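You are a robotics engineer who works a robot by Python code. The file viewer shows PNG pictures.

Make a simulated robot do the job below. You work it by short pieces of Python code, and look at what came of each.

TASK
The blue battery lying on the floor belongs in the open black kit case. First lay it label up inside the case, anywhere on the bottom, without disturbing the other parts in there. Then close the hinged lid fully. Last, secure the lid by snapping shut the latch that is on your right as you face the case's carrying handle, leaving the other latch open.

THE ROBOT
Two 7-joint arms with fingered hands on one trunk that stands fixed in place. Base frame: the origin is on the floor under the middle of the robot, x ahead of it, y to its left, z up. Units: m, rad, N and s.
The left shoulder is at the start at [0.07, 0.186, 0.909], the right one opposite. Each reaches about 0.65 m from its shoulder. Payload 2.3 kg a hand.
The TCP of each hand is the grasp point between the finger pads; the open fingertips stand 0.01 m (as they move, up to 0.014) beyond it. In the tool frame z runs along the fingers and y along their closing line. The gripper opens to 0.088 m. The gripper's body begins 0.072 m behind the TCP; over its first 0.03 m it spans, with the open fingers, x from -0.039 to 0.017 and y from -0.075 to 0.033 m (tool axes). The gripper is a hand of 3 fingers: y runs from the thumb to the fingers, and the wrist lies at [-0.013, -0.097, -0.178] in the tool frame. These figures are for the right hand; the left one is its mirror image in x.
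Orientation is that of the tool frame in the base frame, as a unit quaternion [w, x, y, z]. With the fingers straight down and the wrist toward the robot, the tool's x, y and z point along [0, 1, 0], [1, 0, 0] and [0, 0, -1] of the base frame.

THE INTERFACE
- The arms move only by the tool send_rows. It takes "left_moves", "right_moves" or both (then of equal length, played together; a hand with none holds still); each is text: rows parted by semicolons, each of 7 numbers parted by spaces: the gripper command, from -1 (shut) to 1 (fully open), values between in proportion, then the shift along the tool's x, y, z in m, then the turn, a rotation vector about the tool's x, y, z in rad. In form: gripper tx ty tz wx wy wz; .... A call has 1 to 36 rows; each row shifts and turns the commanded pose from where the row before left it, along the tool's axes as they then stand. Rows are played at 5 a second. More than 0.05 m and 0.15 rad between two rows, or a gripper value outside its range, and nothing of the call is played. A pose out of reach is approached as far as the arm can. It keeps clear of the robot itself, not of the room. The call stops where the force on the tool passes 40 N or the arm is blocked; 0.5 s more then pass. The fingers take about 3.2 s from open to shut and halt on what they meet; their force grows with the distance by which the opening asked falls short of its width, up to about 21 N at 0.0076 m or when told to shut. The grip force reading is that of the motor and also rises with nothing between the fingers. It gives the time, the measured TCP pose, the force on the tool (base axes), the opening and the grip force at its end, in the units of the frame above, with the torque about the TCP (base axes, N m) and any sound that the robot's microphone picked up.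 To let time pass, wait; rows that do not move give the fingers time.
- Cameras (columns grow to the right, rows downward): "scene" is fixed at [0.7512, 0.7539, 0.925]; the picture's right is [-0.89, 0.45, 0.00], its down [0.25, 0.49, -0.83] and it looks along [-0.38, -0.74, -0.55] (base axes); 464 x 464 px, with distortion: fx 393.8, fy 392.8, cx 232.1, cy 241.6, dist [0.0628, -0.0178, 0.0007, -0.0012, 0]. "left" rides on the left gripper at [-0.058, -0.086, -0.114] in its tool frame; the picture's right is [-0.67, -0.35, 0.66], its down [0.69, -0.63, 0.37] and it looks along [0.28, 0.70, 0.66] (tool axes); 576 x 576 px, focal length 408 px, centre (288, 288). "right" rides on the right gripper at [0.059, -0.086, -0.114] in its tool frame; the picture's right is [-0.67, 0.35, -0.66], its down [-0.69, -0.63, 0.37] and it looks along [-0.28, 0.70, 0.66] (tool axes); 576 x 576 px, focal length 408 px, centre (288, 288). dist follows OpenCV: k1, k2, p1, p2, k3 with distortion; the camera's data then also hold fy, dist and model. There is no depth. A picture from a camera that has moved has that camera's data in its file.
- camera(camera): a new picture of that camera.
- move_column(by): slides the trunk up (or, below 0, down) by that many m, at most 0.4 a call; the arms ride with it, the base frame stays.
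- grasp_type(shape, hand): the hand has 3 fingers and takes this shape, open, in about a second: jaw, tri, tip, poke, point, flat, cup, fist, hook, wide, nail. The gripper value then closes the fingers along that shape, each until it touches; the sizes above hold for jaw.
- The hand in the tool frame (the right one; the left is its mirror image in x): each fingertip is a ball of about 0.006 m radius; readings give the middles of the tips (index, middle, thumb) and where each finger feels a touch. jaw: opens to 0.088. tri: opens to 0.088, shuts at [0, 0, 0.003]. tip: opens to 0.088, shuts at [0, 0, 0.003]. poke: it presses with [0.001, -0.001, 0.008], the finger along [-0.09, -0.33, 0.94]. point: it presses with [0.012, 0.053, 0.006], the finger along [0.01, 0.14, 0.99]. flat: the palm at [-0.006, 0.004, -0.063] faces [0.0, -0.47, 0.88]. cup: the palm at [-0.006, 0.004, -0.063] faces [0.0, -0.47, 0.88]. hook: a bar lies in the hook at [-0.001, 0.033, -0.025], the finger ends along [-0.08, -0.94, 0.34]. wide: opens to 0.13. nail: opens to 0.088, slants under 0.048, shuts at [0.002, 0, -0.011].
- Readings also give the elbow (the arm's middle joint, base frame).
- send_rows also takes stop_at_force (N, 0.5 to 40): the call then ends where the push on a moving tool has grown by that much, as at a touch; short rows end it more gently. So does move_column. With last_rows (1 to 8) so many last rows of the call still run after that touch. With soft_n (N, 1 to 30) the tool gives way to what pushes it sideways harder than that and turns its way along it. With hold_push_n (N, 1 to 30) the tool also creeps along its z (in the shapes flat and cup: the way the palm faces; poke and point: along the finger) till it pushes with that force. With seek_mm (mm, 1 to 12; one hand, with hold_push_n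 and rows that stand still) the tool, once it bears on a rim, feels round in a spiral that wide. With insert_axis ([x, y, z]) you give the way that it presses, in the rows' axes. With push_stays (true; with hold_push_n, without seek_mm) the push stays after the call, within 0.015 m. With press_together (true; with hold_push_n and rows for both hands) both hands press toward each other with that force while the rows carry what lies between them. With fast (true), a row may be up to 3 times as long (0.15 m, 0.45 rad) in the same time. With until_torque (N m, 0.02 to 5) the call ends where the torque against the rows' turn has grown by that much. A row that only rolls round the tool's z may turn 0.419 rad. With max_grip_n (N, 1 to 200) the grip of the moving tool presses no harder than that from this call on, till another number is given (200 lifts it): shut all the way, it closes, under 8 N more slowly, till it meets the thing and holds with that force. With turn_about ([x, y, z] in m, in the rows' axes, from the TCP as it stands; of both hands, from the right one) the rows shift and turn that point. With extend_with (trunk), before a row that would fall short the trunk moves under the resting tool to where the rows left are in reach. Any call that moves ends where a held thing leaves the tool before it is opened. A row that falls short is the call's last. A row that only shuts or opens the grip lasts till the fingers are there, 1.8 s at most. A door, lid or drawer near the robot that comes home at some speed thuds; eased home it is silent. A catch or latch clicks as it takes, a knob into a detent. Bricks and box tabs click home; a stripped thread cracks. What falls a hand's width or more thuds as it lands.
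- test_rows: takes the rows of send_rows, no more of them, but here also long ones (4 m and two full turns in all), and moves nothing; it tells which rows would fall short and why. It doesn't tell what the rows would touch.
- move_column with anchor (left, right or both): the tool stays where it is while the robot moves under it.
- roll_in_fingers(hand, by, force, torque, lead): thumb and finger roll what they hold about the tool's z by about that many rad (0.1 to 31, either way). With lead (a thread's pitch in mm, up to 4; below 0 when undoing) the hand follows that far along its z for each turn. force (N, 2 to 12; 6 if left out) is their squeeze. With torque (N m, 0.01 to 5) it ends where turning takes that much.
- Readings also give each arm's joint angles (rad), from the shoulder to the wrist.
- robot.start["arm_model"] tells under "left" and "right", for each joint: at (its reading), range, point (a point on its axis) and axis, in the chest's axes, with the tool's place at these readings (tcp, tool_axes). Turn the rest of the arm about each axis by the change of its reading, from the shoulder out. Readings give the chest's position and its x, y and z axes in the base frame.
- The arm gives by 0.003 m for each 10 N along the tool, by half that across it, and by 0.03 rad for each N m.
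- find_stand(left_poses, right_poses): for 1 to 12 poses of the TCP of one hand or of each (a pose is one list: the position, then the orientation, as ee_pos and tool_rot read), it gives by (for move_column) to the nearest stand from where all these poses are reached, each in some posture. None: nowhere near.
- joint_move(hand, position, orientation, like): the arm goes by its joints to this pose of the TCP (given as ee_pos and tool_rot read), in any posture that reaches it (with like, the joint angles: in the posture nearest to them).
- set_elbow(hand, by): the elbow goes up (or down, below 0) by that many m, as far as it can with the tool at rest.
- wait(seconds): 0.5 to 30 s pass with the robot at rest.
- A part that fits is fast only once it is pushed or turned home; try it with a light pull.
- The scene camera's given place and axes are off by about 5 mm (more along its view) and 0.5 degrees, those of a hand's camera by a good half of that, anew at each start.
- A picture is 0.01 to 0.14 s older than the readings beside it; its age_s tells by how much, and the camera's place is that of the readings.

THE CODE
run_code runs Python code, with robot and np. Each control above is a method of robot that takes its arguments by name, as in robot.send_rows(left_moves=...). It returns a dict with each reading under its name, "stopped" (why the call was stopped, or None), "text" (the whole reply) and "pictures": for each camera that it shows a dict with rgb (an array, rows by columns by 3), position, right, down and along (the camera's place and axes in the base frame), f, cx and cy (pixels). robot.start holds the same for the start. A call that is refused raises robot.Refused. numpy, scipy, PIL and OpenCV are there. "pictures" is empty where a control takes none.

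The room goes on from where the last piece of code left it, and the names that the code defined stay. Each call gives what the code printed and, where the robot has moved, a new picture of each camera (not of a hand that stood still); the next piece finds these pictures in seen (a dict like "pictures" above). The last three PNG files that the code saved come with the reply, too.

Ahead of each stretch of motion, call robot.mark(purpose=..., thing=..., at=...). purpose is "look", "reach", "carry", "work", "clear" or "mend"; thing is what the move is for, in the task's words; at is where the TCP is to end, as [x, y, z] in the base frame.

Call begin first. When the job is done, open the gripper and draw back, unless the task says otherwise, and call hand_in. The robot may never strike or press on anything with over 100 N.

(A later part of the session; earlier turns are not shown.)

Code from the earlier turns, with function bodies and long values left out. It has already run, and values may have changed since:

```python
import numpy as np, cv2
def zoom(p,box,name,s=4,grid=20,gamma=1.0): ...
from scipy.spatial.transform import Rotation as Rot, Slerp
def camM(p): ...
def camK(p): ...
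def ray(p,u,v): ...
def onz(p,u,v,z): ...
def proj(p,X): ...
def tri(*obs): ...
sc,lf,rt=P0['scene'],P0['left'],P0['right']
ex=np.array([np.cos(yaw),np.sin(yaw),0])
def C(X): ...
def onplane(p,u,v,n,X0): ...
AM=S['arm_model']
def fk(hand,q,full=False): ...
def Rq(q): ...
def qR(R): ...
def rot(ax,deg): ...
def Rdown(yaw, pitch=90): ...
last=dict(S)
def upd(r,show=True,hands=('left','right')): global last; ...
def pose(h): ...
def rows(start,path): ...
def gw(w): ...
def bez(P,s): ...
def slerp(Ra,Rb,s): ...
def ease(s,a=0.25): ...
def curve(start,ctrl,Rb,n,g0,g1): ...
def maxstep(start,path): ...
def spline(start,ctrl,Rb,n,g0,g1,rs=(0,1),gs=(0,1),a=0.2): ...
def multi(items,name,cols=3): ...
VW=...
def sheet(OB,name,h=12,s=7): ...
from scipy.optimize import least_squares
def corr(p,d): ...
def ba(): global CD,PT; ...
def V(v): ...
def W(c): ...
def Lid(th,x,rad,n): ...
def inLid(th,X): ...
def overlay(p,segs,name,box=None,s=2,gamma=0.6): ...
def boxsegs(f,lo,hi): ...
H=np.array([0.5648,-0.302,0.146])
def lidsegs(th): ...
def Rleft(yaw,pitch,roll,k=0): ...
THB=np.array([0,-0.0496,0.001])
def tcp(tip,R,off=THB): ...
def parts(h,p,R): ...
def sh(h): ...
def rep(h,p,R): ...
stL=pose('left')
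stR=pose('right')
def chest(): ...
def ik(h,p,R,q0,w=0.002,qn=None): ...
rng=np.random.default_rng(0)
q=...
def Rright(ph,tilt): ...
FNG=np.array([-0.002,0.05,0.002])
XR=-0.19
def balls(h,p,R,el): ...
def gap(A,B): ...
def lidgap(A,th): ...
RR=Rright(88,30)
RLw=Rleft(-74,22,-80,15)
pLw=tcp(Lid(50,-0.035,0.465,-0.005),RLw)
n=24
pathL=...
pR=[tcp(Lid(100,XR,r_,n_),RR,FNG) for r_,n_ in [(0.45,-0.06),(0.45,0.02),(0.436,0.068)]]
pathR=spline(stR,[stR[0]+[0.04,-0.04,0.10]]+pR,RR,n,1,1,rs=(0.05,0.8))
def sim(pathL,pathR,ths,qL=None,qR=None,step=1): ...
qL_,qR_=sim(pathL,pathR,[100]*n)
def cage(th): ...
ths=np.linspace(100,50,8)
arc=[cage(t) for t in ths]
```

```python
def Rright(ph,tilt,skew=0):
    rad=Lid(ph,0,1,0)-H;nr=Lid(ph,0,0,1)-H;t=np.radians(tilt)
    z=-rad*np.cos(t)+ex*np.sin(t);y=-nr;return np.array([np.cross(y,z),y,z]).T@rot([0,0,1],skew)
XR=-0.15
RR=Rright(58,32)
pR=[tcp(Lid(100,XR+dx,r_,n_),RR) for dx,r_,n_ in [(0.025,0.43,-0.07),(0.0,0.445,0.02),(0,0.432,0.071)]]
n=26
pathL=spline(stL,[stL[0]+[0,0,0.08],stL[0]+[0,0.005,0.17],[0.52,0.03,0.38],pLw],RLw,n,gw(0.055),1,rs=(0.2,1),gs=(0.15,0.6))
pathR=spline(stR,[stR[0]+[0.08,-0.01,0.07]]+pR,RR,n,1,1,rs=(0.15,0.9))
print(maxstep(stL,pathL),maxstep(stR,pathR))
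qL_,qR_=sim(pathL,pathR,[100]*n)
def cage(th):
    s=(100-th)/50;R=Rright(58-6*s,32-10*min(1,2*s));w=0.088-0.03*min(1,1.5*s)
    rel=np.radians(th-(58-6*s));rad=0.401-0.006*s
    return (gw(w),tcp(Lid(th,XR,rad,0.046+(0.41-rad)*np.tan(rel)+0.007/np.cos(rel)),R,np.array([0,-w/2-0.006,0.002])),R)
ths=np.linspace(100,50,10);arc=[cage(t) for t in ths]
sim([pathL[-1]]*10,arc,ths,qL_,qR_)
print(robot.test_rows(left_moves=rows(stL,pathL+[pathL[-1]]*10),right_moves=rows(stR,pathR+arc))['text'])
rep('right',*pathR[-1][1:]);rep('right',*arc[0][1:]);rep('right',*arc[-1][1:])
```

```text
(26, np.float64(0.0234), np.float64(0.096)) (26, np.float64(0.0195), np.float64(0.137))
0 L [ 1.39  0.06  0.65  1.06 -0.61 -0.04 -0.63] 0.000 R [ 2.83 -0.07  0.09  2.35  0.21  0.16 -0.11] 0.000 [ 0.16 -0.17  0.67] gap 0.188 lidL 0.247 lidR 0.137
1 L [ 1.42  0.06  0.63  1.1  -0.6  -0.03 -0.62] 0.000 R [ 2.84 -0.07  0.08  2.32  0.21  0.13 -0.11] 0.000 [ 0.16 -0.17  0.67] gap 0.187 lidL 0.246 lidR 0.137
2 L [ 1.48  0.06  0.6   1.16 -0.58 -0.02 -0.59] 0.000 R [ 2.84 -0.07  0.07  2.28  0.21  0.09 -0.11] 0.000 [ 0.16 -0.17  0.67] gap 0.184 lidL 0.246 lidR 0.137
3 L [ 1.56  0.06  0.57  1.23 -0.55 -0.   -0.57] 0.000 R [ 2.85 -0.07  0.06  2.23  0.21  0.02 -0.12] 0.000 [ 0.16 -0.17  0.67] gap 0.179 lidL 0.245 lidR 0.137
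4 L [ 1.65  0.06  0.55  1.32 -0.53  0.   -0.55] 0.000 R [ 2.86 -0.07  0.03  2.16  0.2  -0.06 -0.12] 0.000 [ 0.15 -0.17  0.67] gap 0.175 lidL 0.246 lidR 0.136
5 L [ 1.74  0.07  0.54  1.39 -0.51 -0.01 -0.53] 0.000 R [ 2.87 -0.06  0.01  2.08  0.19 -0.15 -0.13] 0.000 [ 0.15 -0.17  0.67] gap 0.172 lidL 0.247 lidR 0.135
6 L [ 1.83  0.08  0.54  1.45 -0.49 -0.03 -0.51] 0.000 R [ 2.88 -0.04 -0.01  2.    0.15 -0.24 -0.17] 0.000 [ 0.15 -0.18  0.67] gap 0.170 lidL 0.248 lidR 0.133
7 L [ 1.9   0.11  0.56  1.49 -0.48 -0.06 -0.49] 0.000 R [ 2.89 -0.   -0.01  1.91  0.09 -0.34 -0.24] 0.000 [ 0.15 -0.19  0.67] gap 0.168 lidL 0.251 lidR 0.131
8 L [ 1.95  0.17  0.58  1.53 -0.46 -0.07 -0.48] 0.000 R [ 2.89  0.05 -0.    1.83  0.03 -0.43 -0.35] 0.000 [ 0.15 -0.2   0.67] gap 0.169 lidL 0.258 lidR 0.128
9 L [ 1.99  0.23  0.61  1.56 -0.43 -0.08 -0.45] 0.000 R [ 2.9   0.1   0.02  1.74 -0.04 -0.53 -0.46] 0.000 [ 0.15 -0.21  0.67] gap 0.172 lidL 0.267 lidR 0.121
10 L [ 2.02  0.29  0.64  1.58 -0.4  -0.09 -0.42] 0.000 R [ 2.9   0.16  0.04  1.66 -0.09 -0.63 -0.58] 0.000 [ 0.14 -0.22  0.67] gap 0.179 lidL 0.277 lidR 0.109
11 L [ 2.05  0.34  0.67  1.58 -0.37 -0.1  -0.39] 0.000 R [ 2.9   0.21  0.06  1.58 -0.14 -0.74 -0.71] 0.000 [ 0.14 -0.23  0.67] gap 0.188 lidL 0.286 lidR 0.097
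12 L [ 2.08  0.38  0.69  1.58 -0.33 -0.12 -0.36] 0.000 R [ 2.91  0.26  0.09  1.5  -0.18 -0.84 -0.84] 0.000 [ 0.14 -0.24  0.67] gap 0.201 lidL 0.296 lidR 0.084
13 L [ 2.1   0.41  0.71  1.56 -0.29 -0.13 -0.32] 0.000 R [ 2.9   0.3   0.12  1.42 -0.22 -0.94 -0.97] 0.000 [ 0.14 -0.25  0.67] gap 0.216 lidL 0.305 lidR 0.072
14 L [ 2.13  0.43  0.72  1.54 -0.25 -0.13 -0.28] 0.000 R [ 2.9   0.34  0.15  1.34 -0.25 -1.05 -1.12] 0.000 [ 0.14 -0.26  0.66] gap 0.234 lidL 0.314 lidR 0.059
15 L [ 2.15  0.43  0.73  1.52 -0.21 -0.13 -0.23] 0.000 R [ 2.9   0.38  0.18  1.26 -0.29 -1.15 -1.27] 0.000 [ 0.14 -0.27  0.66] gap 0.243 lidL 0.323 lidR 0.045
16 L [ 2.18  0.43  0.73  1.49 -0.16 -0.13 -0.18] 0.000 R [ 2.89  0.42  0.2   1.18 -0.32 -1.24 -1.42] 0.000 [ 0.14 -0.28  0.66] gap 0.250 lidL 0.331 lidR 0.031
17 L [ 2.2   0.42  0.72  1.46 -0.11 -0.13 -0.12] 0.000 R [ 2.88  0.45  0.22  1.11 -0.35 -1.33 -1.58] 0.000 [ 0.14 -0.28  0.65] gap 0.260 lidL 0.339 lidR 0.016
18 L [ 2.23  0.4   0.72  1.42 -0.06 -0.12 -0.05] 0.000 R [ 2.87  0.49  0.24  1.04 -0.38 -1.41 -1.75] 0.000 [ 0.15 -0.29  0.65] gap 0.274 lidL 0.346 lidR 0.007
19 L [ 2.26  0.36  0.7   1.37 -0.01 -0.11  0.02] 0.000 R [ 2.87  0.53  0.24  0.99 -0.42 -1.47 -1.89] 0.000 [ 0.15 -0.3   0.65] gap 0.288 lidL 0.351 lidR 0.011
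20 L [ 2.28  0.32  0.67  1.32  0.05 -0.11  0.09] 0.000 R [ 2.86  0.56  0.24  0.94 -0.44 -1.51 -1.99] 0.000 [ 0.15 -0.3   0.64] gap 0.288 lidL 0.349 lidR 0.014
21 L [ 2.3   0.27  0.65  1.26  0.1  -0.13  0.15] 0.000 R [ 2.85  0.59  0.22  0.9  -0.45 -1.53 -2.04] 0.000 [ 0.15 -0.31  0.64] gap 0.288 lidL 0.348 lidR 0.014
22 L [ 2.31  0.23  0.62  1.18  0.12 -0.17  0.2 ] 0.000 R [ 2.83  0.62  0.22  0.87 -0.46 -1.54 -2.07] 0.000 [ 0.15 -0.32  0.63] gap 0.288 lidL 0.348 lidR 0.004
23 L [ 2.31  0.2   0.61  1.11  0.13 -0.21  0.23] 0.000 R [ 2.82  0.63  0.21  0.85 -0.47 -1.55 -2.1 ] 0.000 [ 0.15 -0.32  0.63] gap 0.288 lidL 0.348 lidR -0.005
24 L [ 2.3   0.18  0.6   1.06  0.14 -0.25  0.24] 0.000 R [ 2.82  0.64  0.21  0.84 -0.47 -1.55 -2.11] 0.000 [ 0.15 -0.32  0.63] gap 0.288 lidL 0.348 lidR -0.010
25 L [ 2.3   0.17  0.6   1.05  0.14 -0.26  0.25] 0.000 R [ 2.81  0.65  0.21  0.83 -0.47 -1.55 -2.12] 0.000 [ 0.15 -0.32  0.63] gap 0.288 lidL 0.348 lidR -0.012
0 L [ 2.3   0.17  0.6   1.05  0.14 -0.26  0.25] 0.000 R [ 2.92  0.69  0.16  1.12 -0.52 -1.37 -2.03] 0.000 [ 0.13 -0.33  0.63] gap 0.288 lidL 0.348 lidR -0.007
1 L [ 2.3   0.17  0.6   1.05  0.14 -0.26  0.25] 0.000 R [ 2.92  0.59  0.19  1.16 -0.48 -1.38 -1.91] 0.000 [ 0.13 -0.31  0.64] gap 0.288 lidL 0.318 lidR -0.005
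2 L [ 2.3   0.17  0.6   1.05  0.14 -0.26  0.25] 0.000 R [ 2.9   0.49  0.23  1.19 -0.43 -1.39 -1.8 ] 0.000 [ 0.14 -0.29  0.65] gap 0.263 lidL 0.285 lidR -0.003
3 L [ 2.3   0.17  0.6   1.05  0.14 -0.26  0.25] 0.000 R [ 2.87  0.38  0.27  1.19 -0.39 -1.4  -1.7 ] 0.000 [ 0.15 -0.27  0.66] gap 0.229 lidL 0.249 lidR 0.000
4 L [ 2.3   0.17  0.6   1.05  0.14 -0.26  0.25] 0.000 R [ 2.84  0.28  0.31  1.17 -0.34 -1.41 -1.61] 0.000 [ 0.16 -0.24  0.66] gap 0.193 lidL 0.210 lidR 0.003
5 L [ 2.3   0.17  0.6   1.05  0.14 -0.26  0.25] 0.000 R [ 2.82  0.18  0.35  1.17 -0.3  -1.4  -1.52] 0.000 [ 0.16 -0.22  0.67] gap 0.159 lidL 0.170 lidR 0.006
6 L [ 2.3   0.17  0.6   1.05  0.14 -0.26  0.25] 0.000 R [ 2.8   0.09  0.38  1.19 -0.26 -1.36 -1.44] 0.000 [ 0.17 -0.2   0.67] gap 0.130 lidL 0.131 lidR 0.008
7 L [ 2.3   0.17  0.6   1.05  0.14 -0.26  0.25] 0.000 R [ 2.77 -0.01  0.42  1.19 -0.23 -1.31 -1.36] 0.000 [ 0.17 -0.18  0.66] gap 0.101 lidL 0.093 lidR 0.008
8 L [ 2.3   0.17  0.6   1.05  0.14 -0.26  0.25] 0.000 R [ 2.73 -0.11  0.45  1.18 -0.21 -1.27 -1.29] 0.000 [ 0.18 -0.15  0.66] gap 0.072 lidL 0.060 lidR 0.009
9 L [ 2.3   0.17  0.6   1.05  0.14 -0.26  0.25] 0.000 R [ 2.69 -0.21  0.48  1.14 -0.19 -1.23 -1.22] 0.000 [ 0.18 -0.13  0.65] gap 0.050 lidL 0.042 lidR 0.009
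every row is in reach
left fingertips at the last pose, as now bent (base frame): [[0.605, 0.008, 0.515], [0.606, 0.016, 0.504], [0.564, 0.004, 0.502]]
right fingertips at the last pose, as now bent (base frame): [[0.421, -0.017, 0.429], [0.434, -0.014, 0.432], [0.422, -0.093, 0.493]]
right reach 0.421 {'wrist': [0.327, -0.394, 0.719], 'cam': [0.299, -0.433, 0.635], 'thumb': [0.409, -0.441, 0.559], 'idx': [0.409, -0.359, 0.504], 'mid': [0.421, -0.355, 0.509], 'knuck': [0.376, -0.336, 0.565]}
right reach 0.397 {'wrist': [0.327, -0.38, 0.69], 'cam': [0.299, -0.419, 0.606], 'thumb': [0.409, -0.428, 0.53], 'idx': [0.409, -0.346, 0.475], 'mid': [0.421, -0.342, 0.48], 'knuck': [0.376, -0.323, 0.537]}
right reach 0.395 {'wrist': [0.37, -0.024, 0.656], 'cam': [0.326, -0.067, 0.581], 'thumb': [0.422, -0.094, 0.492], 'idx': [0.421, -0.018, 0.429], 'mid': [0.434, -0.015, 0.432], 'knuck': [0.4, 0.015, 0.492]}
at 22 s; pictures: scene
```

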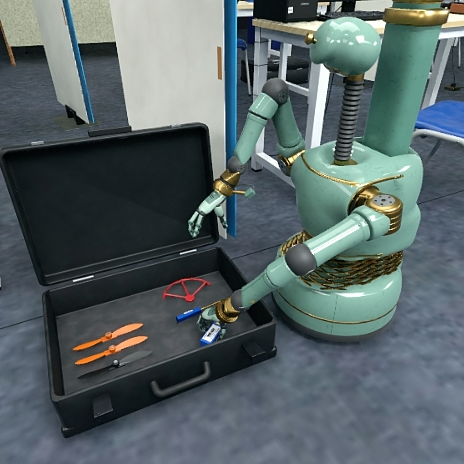

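```python
XR=-0.152
RR=Rright(62,32)
pR=[tcp(Lid(100,XR+dx,r_,n_),RR) for dx,r_,n_ in [(0.027,0.43,-0.07),(0.0,0.445,0.02),(0,0.430,0.068)]]
pathR=spline(stR,[stR[0]+[0.08,-0.01,0.07]]+pR,RR,n,1,1,rs=(0.15,0.9))
t=robot.test_rows(left_moves=rows(stL,pathL),right_moves=rows(stR,pathR))['text'];print(t,maxstep(stR,pathR))
if t.startswith('every'):
    robot.mark(purpose='clear',thing='blue battery',at=[float(v) for v in stL[0]])
    upd(robot.send_rows(left_moves='%.3f 0 0 0 0 0 0'%gw(0.055)),hands=('left',))
    robot.mark(purpose='reach',thing='hinged lid',at=[float(v) for v in pR[-1]])
    r=upd(robot.send_rows(left_moves=rows(stL,pathL),right_moves=rows(stR,pathR)))
    print(pathL[-1][1],pathR[-1][1])
```

```text
every row is in reach
left fingertips at the last pose, as now bent (base frame): [[0.605, 0.008, 0.515], [0.606, 0.016, 0.504], [0.564, 0.004, 0.502]]
right fingertips at the last pose, as now bent (base frame): [[0.406, -0.351, 0.509], [0.419, -0.348, 0.514], [0.406, -0.437, 0.558]] (26, np.float64(0.0194), np.float64(0.135))
t: 22.7
left_ee_pos: [0.4363, -0.0018, 0.0569]
left_tool_rot: [-0.003, 0.954, 0.299, 0.001]
left_contact_force: [0.0, -0.1, 0.2]
left_mean force: [0.1, 0.47, 0.18]
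left_ft_torque: [0.0, 0.0, -0.01]
left_width: 0.0561
left_finger_force: 0.1
left_shape: jaw
left_fingertips: [[-0.0048, 0.0328, 0.0041], [0.0091, 0.0327, 0.0026], [-0.0002, -0.0349, 0.0032]]
left_joint angles: [1.379, 0.04, 0.632, 1.056, -0.602, -0.026, -0.623]
left_elbow: [0.2913, 0.1838, 0.3981]
left joints allow a turn about the tool's z of: [0.524, -1.571]
trunk travel left (down, up): [-0.018, 0.822]
chest position: [0.0018, -0.0003, 0.459]
t: 29.1
left_ee_pos: [0.5878, 0.0103, 0.5095]
left_tool_rot: [0.401, 0.612, 0.649, -0.21]
left_contact_force: [1.0, 0.4, 0.3]
left_ft_torque: [0.01, -0.01, -0.01]
left_width: 0.0843
left_finger_force: 0.0
left_shape: jaw
left_fingertips: [[-0.0049, 0.0471, 0.0028], [0.0098, 0.0492, 0.0034], [0.0003, -0.051, 0.0016]]
left_joint angles: [2.332, 0.187, 0.586, 1.112, 0.166, -0.218, 0.227]
left_elbow: [0.2467, 0.2172, 0.6049]
right_ee_pos: [0.4072, -0.3925, 0.535]
right_tool_rot: [0.263, -0.048, 0.934, -0.237]
right_contact_force: [-0.3, 0.0, 0.1]
right_ft_torque: [0.01, -0.02, -0.01]
right_width: 0.0876
right_finger_force: 0.1
right_shape: jaw
right_fingertips: [[0.0052, 0.0491, 0.0019], [-0.0089, 0.0503, 0.0024], [-0.0006, -0.0495, 0.0012]]
right_joint angles: [2.834, 0.689, 0.258, 0.841, -0.482, -1.581, -2.077]
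right_elbow: [0.1455, -0.3259, 0.6262]
left joints allow a turn about the tool's z of: [0.873, -0.698]
right joints allow a turn about the tool's z of: [4.538, -0.524]
trunk travel left (down, up): [-0.018, 0.822]
chest position: [0.0024, -0.0008, 0.46]
[0.5889 0.0105 0.5105] [ 0.4086 -0.3935  0.5351]
at 29 s; pictures: scene, right, left
```

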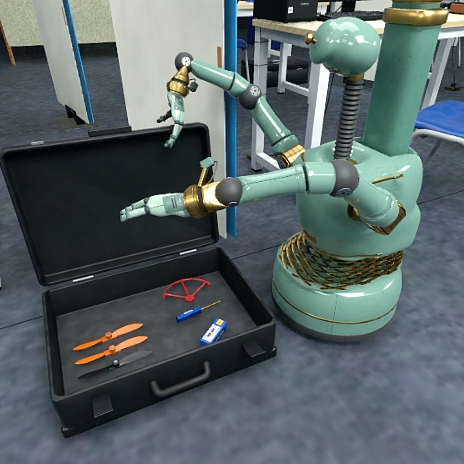

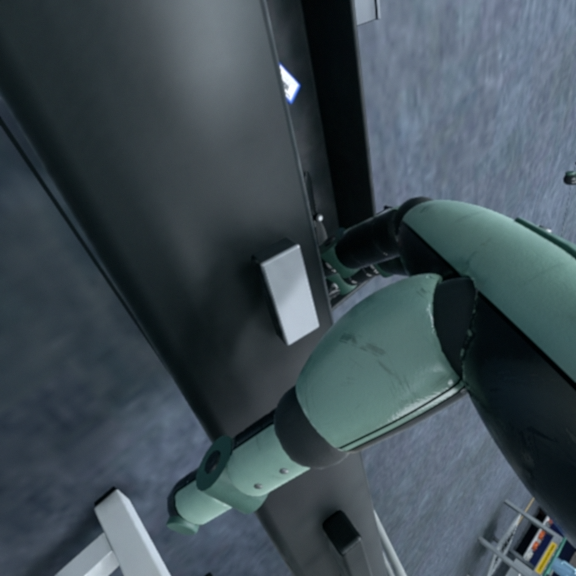

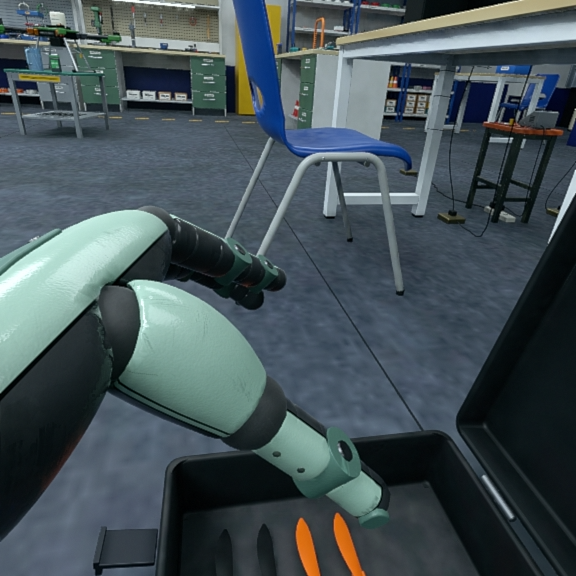

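```python
P6=dict(seen);VW['r6']=(P6['right'],'r');VW['l6']=(P6['left'],'l');VW['s6']=(P6['scene'],'s')
cmdL=(pathL[-1][1],pathL[-1][2]);cmdR=(pathR[-1][1],pathR[-1][2])
overlay(V('r6'),lidsegs(100),'a.png',None,2)
rd=Lid(100,0,1,0)-H
for r_ in (0.412,):
    print([inLid(100,onplane(V('r6'),u,v,rd,H+rd*r_)) for u,v in [(0,95),(212,440),(290,575),(268,0),(332,315),(387,575)]])
print('keeper',[inLid(100,onplane(V('r6'),u,v,rd,H+rd*0.416)) for u,v in [(260,263),(298,245),(319,326),(288,345)]])
print('tab',inLid(100,tri((V('r6'),360,537),(V('sc'),130.5,126))[0]),inLid(100,tri((V('r6'),341,510),(V('sc'),131,131))[0]))
zoom(P6['right'],(280,480,400,576),'b.png',8,10,0.6)
zoom(P6['scene'],(130,40,250,170),'c.png',8,10,0.7)
```

```text
[array([-0.2557,  0.412 ,  0.0552]), array([-0.1513,  0.412 ,  0.0544]), array([-0.03  ,  0.412 ,  0.0554]), array([-0.2577,  0.412 ,  0.0027]), array([-0.1715,  0.412 ,  0.0028]), array([0.0749, 0.412 , 0.0014])]
keeper [array([-0.2053,  0.416 ,  0.0224]), array([-0.2048,  0.416 ,  0.0108]), array([-0.1744,  0.416 ,  0.0102]), array([-0.1744,  0.416 ,  0.0218])]
tab [-0.0582  0.4304  0.0211] [-0.0572  0.4161  0.0209]
at 29 s; pictures: a.png, b.png, c.png
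```

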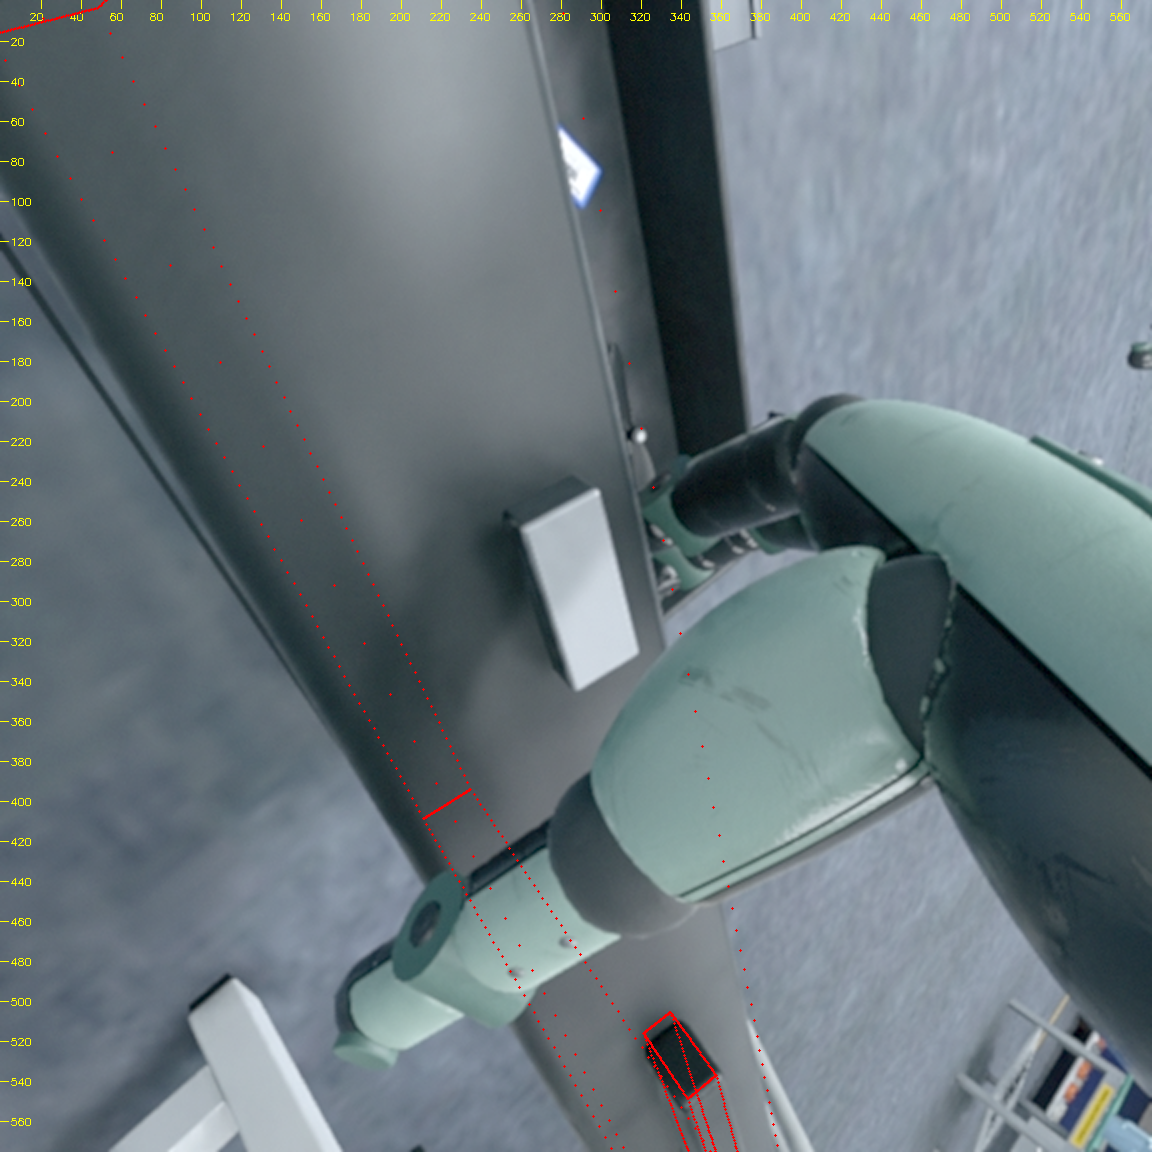

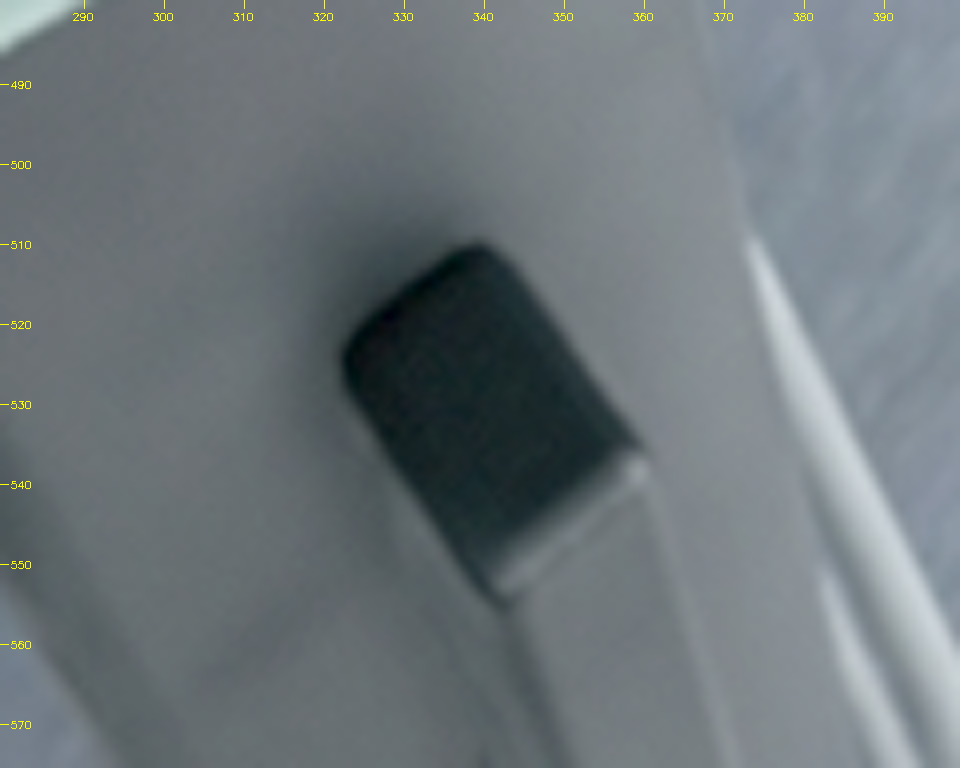

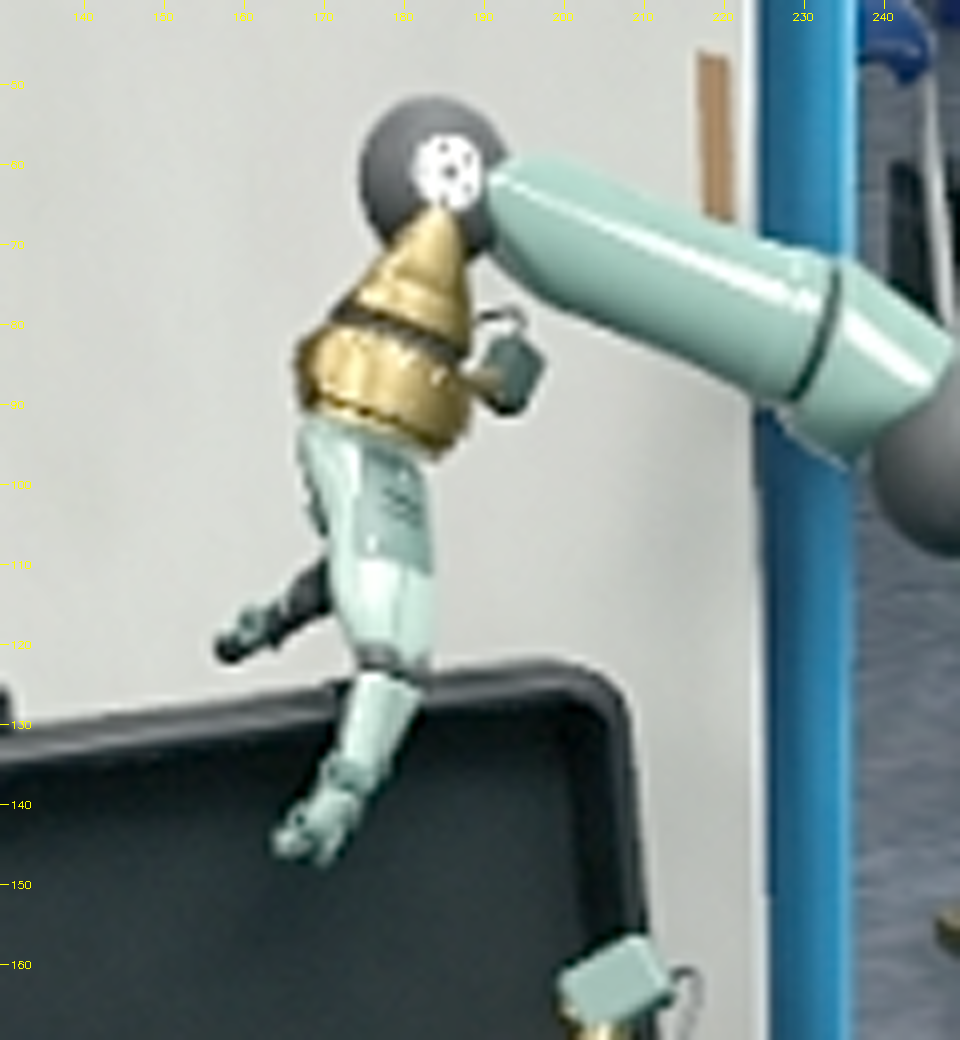

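```python
p,R=pose('right');r6=V('r6')
for nm,u,v,x in [('tip',186,505,0),('ip',236,470,0),('mcp',305,425,0),('base',430,325,0),('f tip',296,271,0.005),('f dip',315,265,0.005),('f pip',342,256,0.005),('f mcp',415,228,0.005)]:
    print(nm,[R.T@(onplane(r6,u,v,R[:,0],p+R[:,0]*(x+dx))-p) for dx in (0,0.005)])
for nm,a,b in [('tip',(186,505),(158.5,120.3)),('ip',(236,470),(162.5,117)),('mcp',(305,425),(169,112.5)),('ftip',(296,271),(169.5,145.5)),('fpip',(342,256),(172.5,136))]:
    X,e=tri((r6,*a),(V('s6'),*b));print(nm,R.T@(X-p),e)
zoom(P6['scene'],(110,150,230,240),'c.png',8,10,0.7)
zoom(sc,(165,0,245,80),'b.png',10,10,0.7)
```

```text
tip [array([ 0.    , -0.0486,  0.0054]), array([ 0.005 , -0.0514, -0.0049])]
ip [array([ 0.    , -0.0394, -0.0122]), array([ 0.005 , -0.043 , -0.0209])]
mcp [array([-0.    , -0.029 , -0.0344]), array([ 0.005 , -0.0335, -0.0412])]
base [array([ 0.    , -0.0071, -0.0673]), array([ 0.005 , -0.0135, -0.0712])]
f tip [array([0.005 , 0.0544, 0.0046]), array([ 0.01  ,  0.0415, -0.0066])]
f dip [array([ 0.005 ,  0.0494, -0.0097]), array([ 0.01  ,  0.0369, -0.0195])]
f pip [array([ 0.005 ,  0.0438, -0.0268]), array([ 0.01  ,  0.0319, -0.0349])]
f mcp [array([ 0.005 ,  0.0351, -0.0604]), array([ 0.01  ,  0.024 , -0.0653])]
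tip [ 0.0005 -0.0512  0.001 ] [0.0021, 0.0021]
ip [ 0.001  -0.0443 -0.0188] [0.0035, 0.0035]
mcp [ 0.0052 -0.0385 -0.0454] [0.0036, 0.0036]
ftip [0.0051 0.0499 0.0019] [0.0016, 0.0016]
fpip [ 0.0025  0.0401 -0.0268] [0.0039, 0.0039]
at 29 s; pictures: c.png, b.png
```

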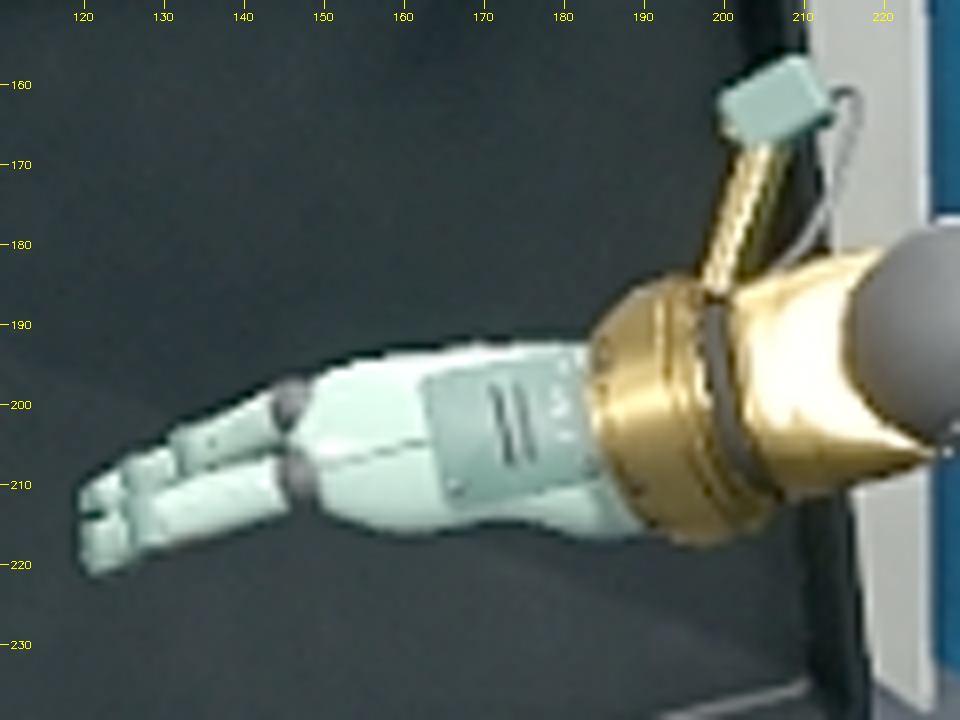

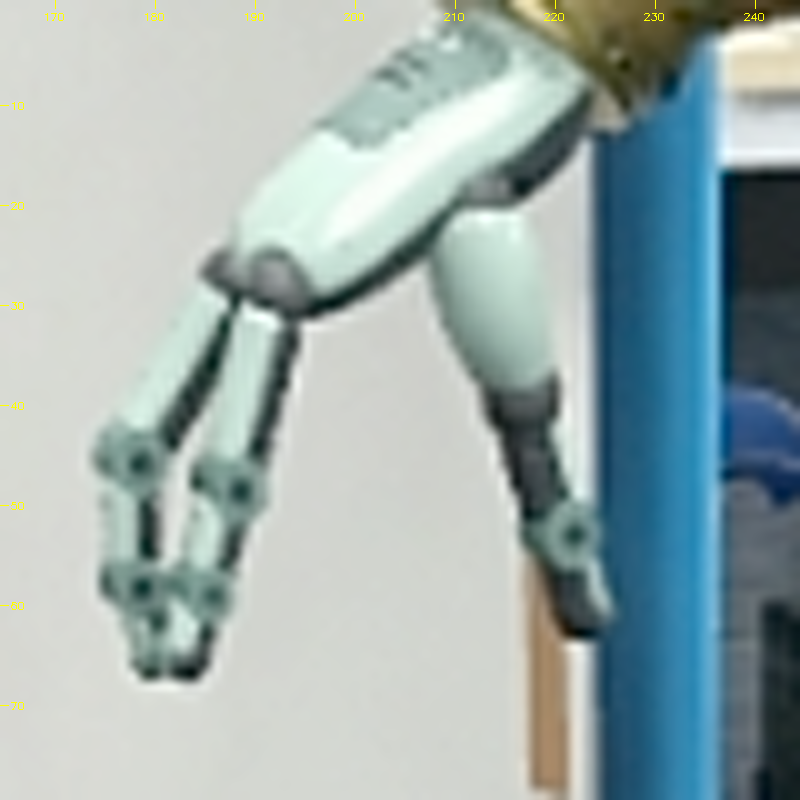

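```python
LT=0.056;LR=0.413
def lidsegs(th): return boxsegs(lambda *a:Lid(th,*a),(-0.285,0.008,0.001),(0.285,LR,LT))+boxsegs(lambda *a:Lid(th,*a),(-0.06,LR,0.021),(0.06,0.430,0.030))
def digits(h,p,R,w):
    m=1 if h=='right' else -1;k=(0.088-w)/2
    T=np.array([[0,-0.0496+k,0.001],[0,-0.043+.75*k,-0.019],[0,-0.034+.45*k,-0.043],[0,-0.018,-0.08]])
    F=np.array([[0.005,0.0495-k,0.002],[0.006,0.049-.8*k,-0.011],[0.008,0.044-.55*k,-0.03],[0.008,0.022,-0.066]])
    M=F+np.array([[-0.014,0,0],[-0.017,0,0],[-0.02,0,0],[-0.021,0,0]])
    out=[]
    for P,rs in ((T,[0.0065,0.0075,0.008,0.012]),(F,[0.006,0.007,0.008,0.01]),(M,[0.006,0.007,0.008,0.01])):
        Q=np.c_[p+(P*[m,1,1])@R.T,rs];out.append(np.vstack([np.linspace(a,b,10) for a,b in zip(Q,Q[1:])]))
    return out
def bgap(A,th,lo,hi):
    c=np.array([inLid(th,a[:3]) for a in A]);q=np.maximum(np.array(lo)-c,c-hi)
    return (np.linalg.norm(np.maximum(q,0),axis=1)+np.minimum(q.max(1),0)-A[:,3]).min()
def lg(A,th): return min(bgap(A,th,[-0.285,0.008,0.04],[0.285,LR,LT]),bgap(A,th,[-0.285,LR-0.011,0.001],[0.285,LR,LT]))
from scipy.optimize import brentq
def cage(th,clear=0):
    s=(100-th)/50;ph=72-22*s;R=Rright(ph,32-9*min(1,2*s));w=0.088-0.019*min(1,1.6*s)
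    rad=0.397-0.004*s;f=lambda n:tcp(Lid(th,-0.165,rad,n),R,np.array([0,-w/2-0.0056,0.001]))
    n=brentq(lambda n:lg(digits('right',f(n),R,w)[0],th)-clear,0.056,0.12)
    return (gw(w),f(n),R)
N=20
ths=[100-50*ease(i/N,0.2) for i in range(1,N+1)];arc=[cage(t) for t in ths]
c0=cage(100,0.003)
pre=curve(cmdR,[cmdR[0]+(Lid(100,-0.008,0.004,0.016)-H),c0[1]],c0[2],5,1,1)
full=pre+arc;TH=[100]*5+ths
for t,(g,p,R) in zip(TH,full):
    D=digits('right',p,R,(g+1)*0.044);print('%.1f'%t,'%.3f'%((g+1)*0.044),[round(float(lg(d,t)),4) for d in D],[inLid(t,d[0,:3])[1:].round(3) for d in D])
sim([(1,*cmdL)]*len(full),full,TH,step=2)
print(maxstep(cmdR,full),robot.test_rows(right_moves=rows(cmdR,full))['text'])
```

```text
100.0 0.088 [0.0158, 0.0086, 0.0153] [array([0.43 , 0.072]), array([ 0.367, -0.005]), array([ 0.373, -0.01 ])]
100.0 0.088 [0.0169, 0.0011, 0.0079] [array([0.426, 0.08 ]), array([0.367, 0.   ]), array([ 0.373, -0.004])]
100.0 0.088 [0.0138, -0.0054, 0.0013] [array([0.417, 0.087]), array([0.362, 0.004]), array([0.368, 0.   ])]
100.0 0.088 [0.0069, -0.0114, -0.0047] [array([0.404, 0.091]), array([0.353, 0.006]), array([0.359, 0.003])]
100.0 0.088 [0.003, -0.0132, -0.0071] [array([0.397, 0.093]), array([0.347, 0.007]), array([0.354, 0.003])]
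99.6 0.088 [-0.0, -0.0086, -0.0021] [array([0.397, 0.087]), array([0.348, 0.002]), array([ 0.354, -0.002])]
98.4 0.087 [-0.0, -0.0081, -0.0015] [array([0.397, 0.087]), array([0.349, 0.001]), array([ 0.356, -0.003])]
96.5 0.086 [0.0, -0.0073, -0.0008] [array([0.397, 0.085]), array([ 0.351, -0.   ]), array([ 0.358, -0.004])]
93.8 0.084 [-0.0, -0.0057, 0.0004] [array([0.396, 0.083]), array([ 0.354, -0.002]), array([ 0.36 , -0.005])]
90.6 0.082 [0.0, -0.004, 0.0016] [array([0.396, 0.082]), array([ 0.357, -0.003]), array([ 0.363, -0.006])]
87.5 0.080 [-0.0, -0.0032, 0.0021] [array([0.396, 0.08 ]), array([ 0.36 , -0.004]), array([ 0.366, -0.007])]
84.4 0.079 [0.0, -0.0023, 0.0028] [array([0.396, 0.078]), array([ 0.363, -0.005]), array([ 0.369, -0.007])]
81.2 0.077 [-0.0, -0.0015, 0.0033] [array([0.395, 0.077]), array([ 0.366, -0.006]), array([ 0.372, -0.007])]
78.1 0.075 [0.0, -0.0008, 0.0034] [array([0.395, 0.076]), array([ 0.369, -0.006]), array([ 0.375, -0.007])]
75.0 0.073 [0.0, -0.0005, 0.0036] [array([0.395, 0.075]), array([ 0.372, -0.006]), array([ 0.377, -0.007])]
71.9 0.071 [0.0, -0.0005, 0.0036] [array([0.395, 0.074]), array([ 0.375, -0.006]), array([ 0.38 , -0.007])]
68.8 0.069 [0.0, -0.0005, 0.0033] [array([0.394, 0.073]), array([ 0.377, -0.006]), array([ 0.382, -0.007])]
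65.6 0.069 [0.0, 0.0002, 0.0042] [array([0.394, 0.072]), array([ 0.379, -0.007]), array([ 0.385, -0.008])]
62.5 0.069 [0.0, 0.001, 0.0045] [array([0.394, 0.071]), array([ 0.381, -0.008]), array([ 0.387, -0.009])]
59.4 0.069 [0.0, 0.002, 0.0048] [array([0.394, 0.07 ]), array([ 0.384, -0.009]), array([ 0.389, -0.01 ])]
56.2 0.069 [0.0, 0.0027, 0.0051] [array([0.394, 0.07 ]), array([ 0.386, -0.01 ]), array([ 0.391, -0.01 ])]
53.5 0.069 [-0.0, 0.0036, 0.0054] [array([0.393, 0.069]), array([ 0.388, -0.011]), array([ 0.393, -0.011])]
51.6 0.069 [0.0, 0.0041, 0.0056] [array([0.393, 0.069]), array([ 0.389, -0.011]), array([ 0.394, -0.011])]
50.4 0.069 [0.0, 0.0043, 0.0058] [array([0.393, 0.069]), array([ 0.39 , -0.012]), array([ 0.395, -0.012])]
50.0 0.069 [0.0, 0.0044, 0.0059] [array([0.393, 0.068]), array([ 0.39 , -0.012]), array([ 0.396, -0.012])]
0 L [ 2.31  0.18  0.59  1.06  0.16 -0.25  0.22] 0.000 R [ 2.79  0.69  0.27  0.77 -0.46 -1.62 -2.1 ] 0.000 [ 0.15 -0.33  0.62] gap 0.288 lidL 0.348 lidR -0.007
2 L [ 2.31  0.18  0.59  1.06  0.16 -0.25  0.22] 0.000 R [ 2.78  0.76  0.28  0.73 -0.43 -1.66 -2.13] 0.000 [ 0.15 -0.34  0.61] gap 0.288 lidL 0.348 lidR -0.012
4 L [ 2.31  0.18  0.59  1.06  0.16 -0.25  0.22] 0.000 R [ 2.82  0.84  0.26  0.83 -0.43 -1.61 -2.11] 0.000 [ 0.14 -0.35  0.6 ] gap 0.288 lidL 0.348 lidR -0.020
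6 L [ 2.31  0.18  0.59  1.06  0.16 -0.25  0.22] 0.000 R [ 2.87  0.81  0.25  0.91 -0.44 -1.57 -2.05] 0.000 [ 0.13 -0.35  0.61] gap 0.288 lidL 0.340 lidR -0.015
8 L [ 2.31  0.18  0.59  1.06  0.16 -0.25  0.22] 0.000 R [ 2.92  0.74  0.25  1.04 -0.43 -1.52 -1.93] 0.000 [ 0.13 -0.34  0.62] gap 0.288 lidL 0.314 lidR -0.010
10 L [ 2.31  0.18  0.59  1.06  0.16 -0.25  0.22] 0.000 R [ 2.94  0.62  0.28  1.16 -0.41 -1.47 -1.79] 0.000 [ 0.13 -0.32  0.64] gap 0.279 lidL 0.276 lidR -0.005
12 L [ 2.31  0.18  0.59  1.06  0.16 -0.25  0.22] 0.000 R [ 2.93  0.5   0.31  1.23 -0.38 -1.42 -1.66] 0.000 [ 0.13 -0.29  0.65] gap 0.235 lidL 0.235 lidR -0.001
14 L [ 2.31  0.18  0.59  1.06  0.16 -0.25  0.22] 0.000 R [ 2.9   0.36  0.36  1.26 -0.34 -1.4  -1.55] 0.000 [ 0.14 -0.26  0.66] gap 0.193 lidL 0.190 lidR 0.001
16 L [ 2.31  0.18  0.59  1.06  0.16 -0.25  0.22] 0.000 R [ 2.89  0.24  0.4   1.32 -0.31 -1.33 -1.45] 0.000 [ 0.15 -0.23  0.67] gap 0.156 lidL 0.146 lidR 0.003
18 L [ 2.31  0.18  0.59  1.06  0.16 -0.25  0.22] 0.000 R [ 2.86  0.11  0.45  1.34 -0.29 -1.27 -1.36] 0.000 [ 0.15 -0.2   0.67] gap 0.127 lidL 0.102 lidR 0.004
20 L [ 2.31  0.18  0.59  1.06  0.16 -0.25  0.22] 0.000 R [ 2.82 -0.02  0.49  1.33 -0.26 -1.23 -1.27] 0.000 [ 0.16 -0.17  0.67] gap 0.093 lidL 0.064 lidR 0.005
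22 L [ 2.31  0.18  0.59  1.06  0.16 -0.25  0.22] 0.000 R [ 2.78 -0.13  0.51  1.3  -0.25 -1.2  -1.21] 0.000 [ 0.17 -0.15  0.66] gap 0.072 lidL 0.045 lidR 0.005
24 L [ 2.31  0.18  0.59  1.06  0.16 -0.25  0.22] 0.000 R [ 2.77 -0.17  0.52  1.28 -0.25 -1.2  -1.19] 0.000 [ 0.17 -0.14  0.66] gap 0.066 lidL 0.042 lidR 0.005
(25, np.float64(0.0225), np.float64(0.047)) every row is in reach
right fingertips at the last pose, as now bent (base frame): [[0.406, -0.028, 0.432], [0.419, -0.025, 0.435], [0.407, -0.102, 0.498]]
at 29 s; pictures: scene
```

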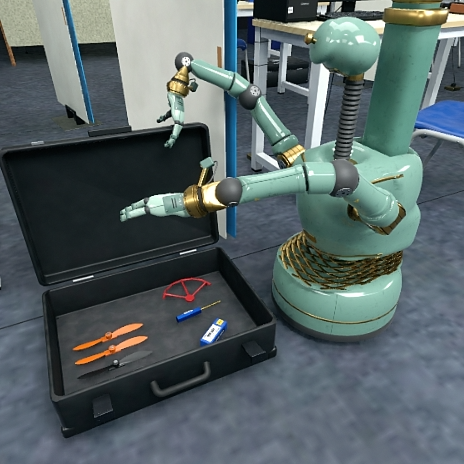

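```python
q0=np.array(last['right_joint angles'])
def cpose(th,ph,tilt,x,rad,w,clear=0):
    R=Rright(ph,tilt);f=lambda n:tcp(Lid(th,x,rad,n),R,np.array([0,-w/2-0.0056,0.001]))
    n=brentq(lambda n:lg(digits('right',f(n),R,w)[0],th)-clear,0.056,0.12)
    return (gw(w),f(n),R)
for ph in (74,78,82,86):
  for tilt,x in ((25,-0.185),(32,-0.165),(32,-0.18),(40,-0.16)):
    for rad in (0.402,):
        g,p,R=cpose(100,ph,tilt,x,rad,0.088)
        D=digits('right',p,R,0.088);q,e,el=ik('right',p,R,q0);d=parts('right',p,R)
        fa=np.linspace(el,d['wrist'],20)
        print(ph,tilt,x,rad,'fgap %.4f'%min(lg(D[1],100),lg(D[2],100)),'reach %.3f'%np.linalg.norm(d['wrist']-sh('right')),q.round(2),'%.3f'%e,el.round(2),d['wrist'].round(2),d['cam'].round(2),'cam-fore %.3f'%np.linalg.norm(fa-d['cam'],axis=1).min(),'camlid %.3f'%lg(np.r_[d['cam'],0][None],100))
```

```text
74 25 -0.185 0.402 fgap 0.0035 reach 0.425 [ 2.81  0.78  0.25  0.77 -0.4  -1.74 -2.01] 0.000 [ 0.14 -0.34  0.61] [ 0.31 -0.44  0.7 ] [ 0.27 -0.45  0.61] cam-fore 0.074 camlid 0.079
74 32 -0.165 0.402 fgap -0.0003 reach 0.422 [ 2.83  0.82  0.27  0.82 -0.4  -1.62 -2.07] 0.000 [ 0.14 -0.35  0.6 ] [ 0.31 -0.44  0.69] [ 0.28 -0.46  0.6 ] cam-fore 0.080 camlid 0.070
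74 32 -0.18 0.402 fgap -0.0003 reach 0.413 [ 2.95  0.86  0.23  0.94 -0.43 -1.6  -2.04] 0.000 [ 0.12 -0.36  0.61] [ 0.3  -0.44  0.69] [ 0.27 -0.46  0.6 ] cam-fore 0.080 camlid 0.070
74 40 -0.16 0.402 fgap -0.0057 reach 0.408 [ 2.97  0.92  0.25  1.   -0.45 -1.48 -2.11] 0.000 [ 0.12 -0.37  0.6 ] [ 0.29 -0.45  0.68] [ 0.28 -0.46  0.59] cam-fore 0.086 camlid 0.062
78 25 -0.185 0.402 fgap 0.0062 reach 0.431 [ 2.76  0.79  0.29  0.67 -0.35 -1.8  -2.01] 0.000 [ 0.15 -0.34  0.6 ] [ 0.31 -0.45  0.7 ] [ 0.27 -0.45  0.61] cam-fore 0.071 camlid 0.080
78 32 -0.165 0.402 fgap 0.0028 reach 0.427 [ 2.78  0.82  0.31  0.74 -0.35 -1.68 -2.07] 0.000 [ 0.15 -0.35  0.6 ] [ 0.31 -0.45  0.69] [ 0.28 -0.46  0.6 ] cam-fore 0.078 camlid 0.071
78 32 -0.18 0.402 fgap 0.0028 reach 0.419 [ 2.91  0.86  0.26  0.87 -0.38 -1.65 -2.03] 0.000 [ 0.13 -0.36  0.6 ] [ 0.3  -0.45  0.69] [ 0.27 -0.46  0.6 ] cam-fore 0.078 camlid 0.071
78 40 -0.16 0.402 fgap -0.0024 reach 0.413 [ 2.93  0.92  0.28  0.94 -0.4  -1.52 -2.1 ] 0.000 [ 0.12 -0.37  0.59] [ 0.29 -0.45  0.68] [ 0.28 -0.46  0.58] cam-fore 0.085 camlid 0.062
82 25 -0.185 0.402 fgap 0.0090 reach 0.436 [ 2.68  0.79  0.33  0.55 -0.29 -1.88 -2.01] 0.000 [ 0.16 -0.34  0.6 ] [ 0.31 -0.46  0.7 ] [ 0.27 -0.46  0.61] cam-fore 0.068 camlid 0.081
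82 32 -0.165 0.402 fgap 0.0058 reach 0.432 [ 2.72  0.83  0.35  0.64 -0.29 -1.74 -2.06] 0.000 [ 0.16 -0.35  0.6 ] [ 0.31 -0.46  0.69] [ 0.28 -0.46  0.6 ] cam-fore 0.075 camlid 0.071
82 32 -0.18 0.402 fgap 0.0058 reach 0.424 [ 2.86  0.87  0.29  0.79 -0.33 -1.7  -2.03] 0.000 [ 0.13 -0.36  0.6 ] [ 0.29 -0.46  0.69] [ 0.27 -0.46  0.6 ] cam-fore 0.075 camlid 0.072
82 40 -0.16 0.402 fgap 0.0011 reach 0.418 [ 2.9   0.93  0.3   0.88 -0.35 -1.56 -2.09] 0.000 [ 0.13 -0.37  0.59] [ 0.29 -0.46  0.68] [ 0.28 -0.46  0.58] cam-fore 0.083 camlid 0.062
86 25 -0.185 0.402 fgap 0.0117 reach 0.441 [ 2.56  0.77  0.41  0.35 -0.24 -1.99 -2.02] 0.000 [ 0.18 -0.34  0.59] [ 0.31 -0.47  0.7 ] [ 0.27 -0.46  0.61] cam-fore 0.064 camlid 0.082
86 32 -0.165 0.402 fgap 0.0088 reach 0.437 [ 2.64  0.82  0.39  0.52 -0.24 -1.81 -2.06] 0.000 [ 0.17 -0.35  0.59] [ 0.31 -0.47  0.69] [ 0.28 -0.46  0.6 ] cam-fore 0.072 camlid 0.072
86 32 -0.18 0.402 fgap 0.0088 reach 0.429 [ 2.81  0.88  0.33  0.71 -0.28 -1.75 -2.02] 0.000 [ 0.14 -0.36  0.59] [ 0.29 -0.47  0.69] [ 0.27 -0.46  0.6 ] cam-fore 0.073 camlid 0.072
86 40 -0.16 0.402 fgap 0.0045 reach 0.422 [ 2.86  0.94  0.33  0.82 -0.3  -1.6  -2.08] 0.000 [ 0.13 -0.37  0.59] [ 0.29 -0.47  0.68] [ 0.28 -0.47  0.58] cam-fore 0.081 camlid 0.062
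at 29 s; pictures: none, as the robot has not moved
```

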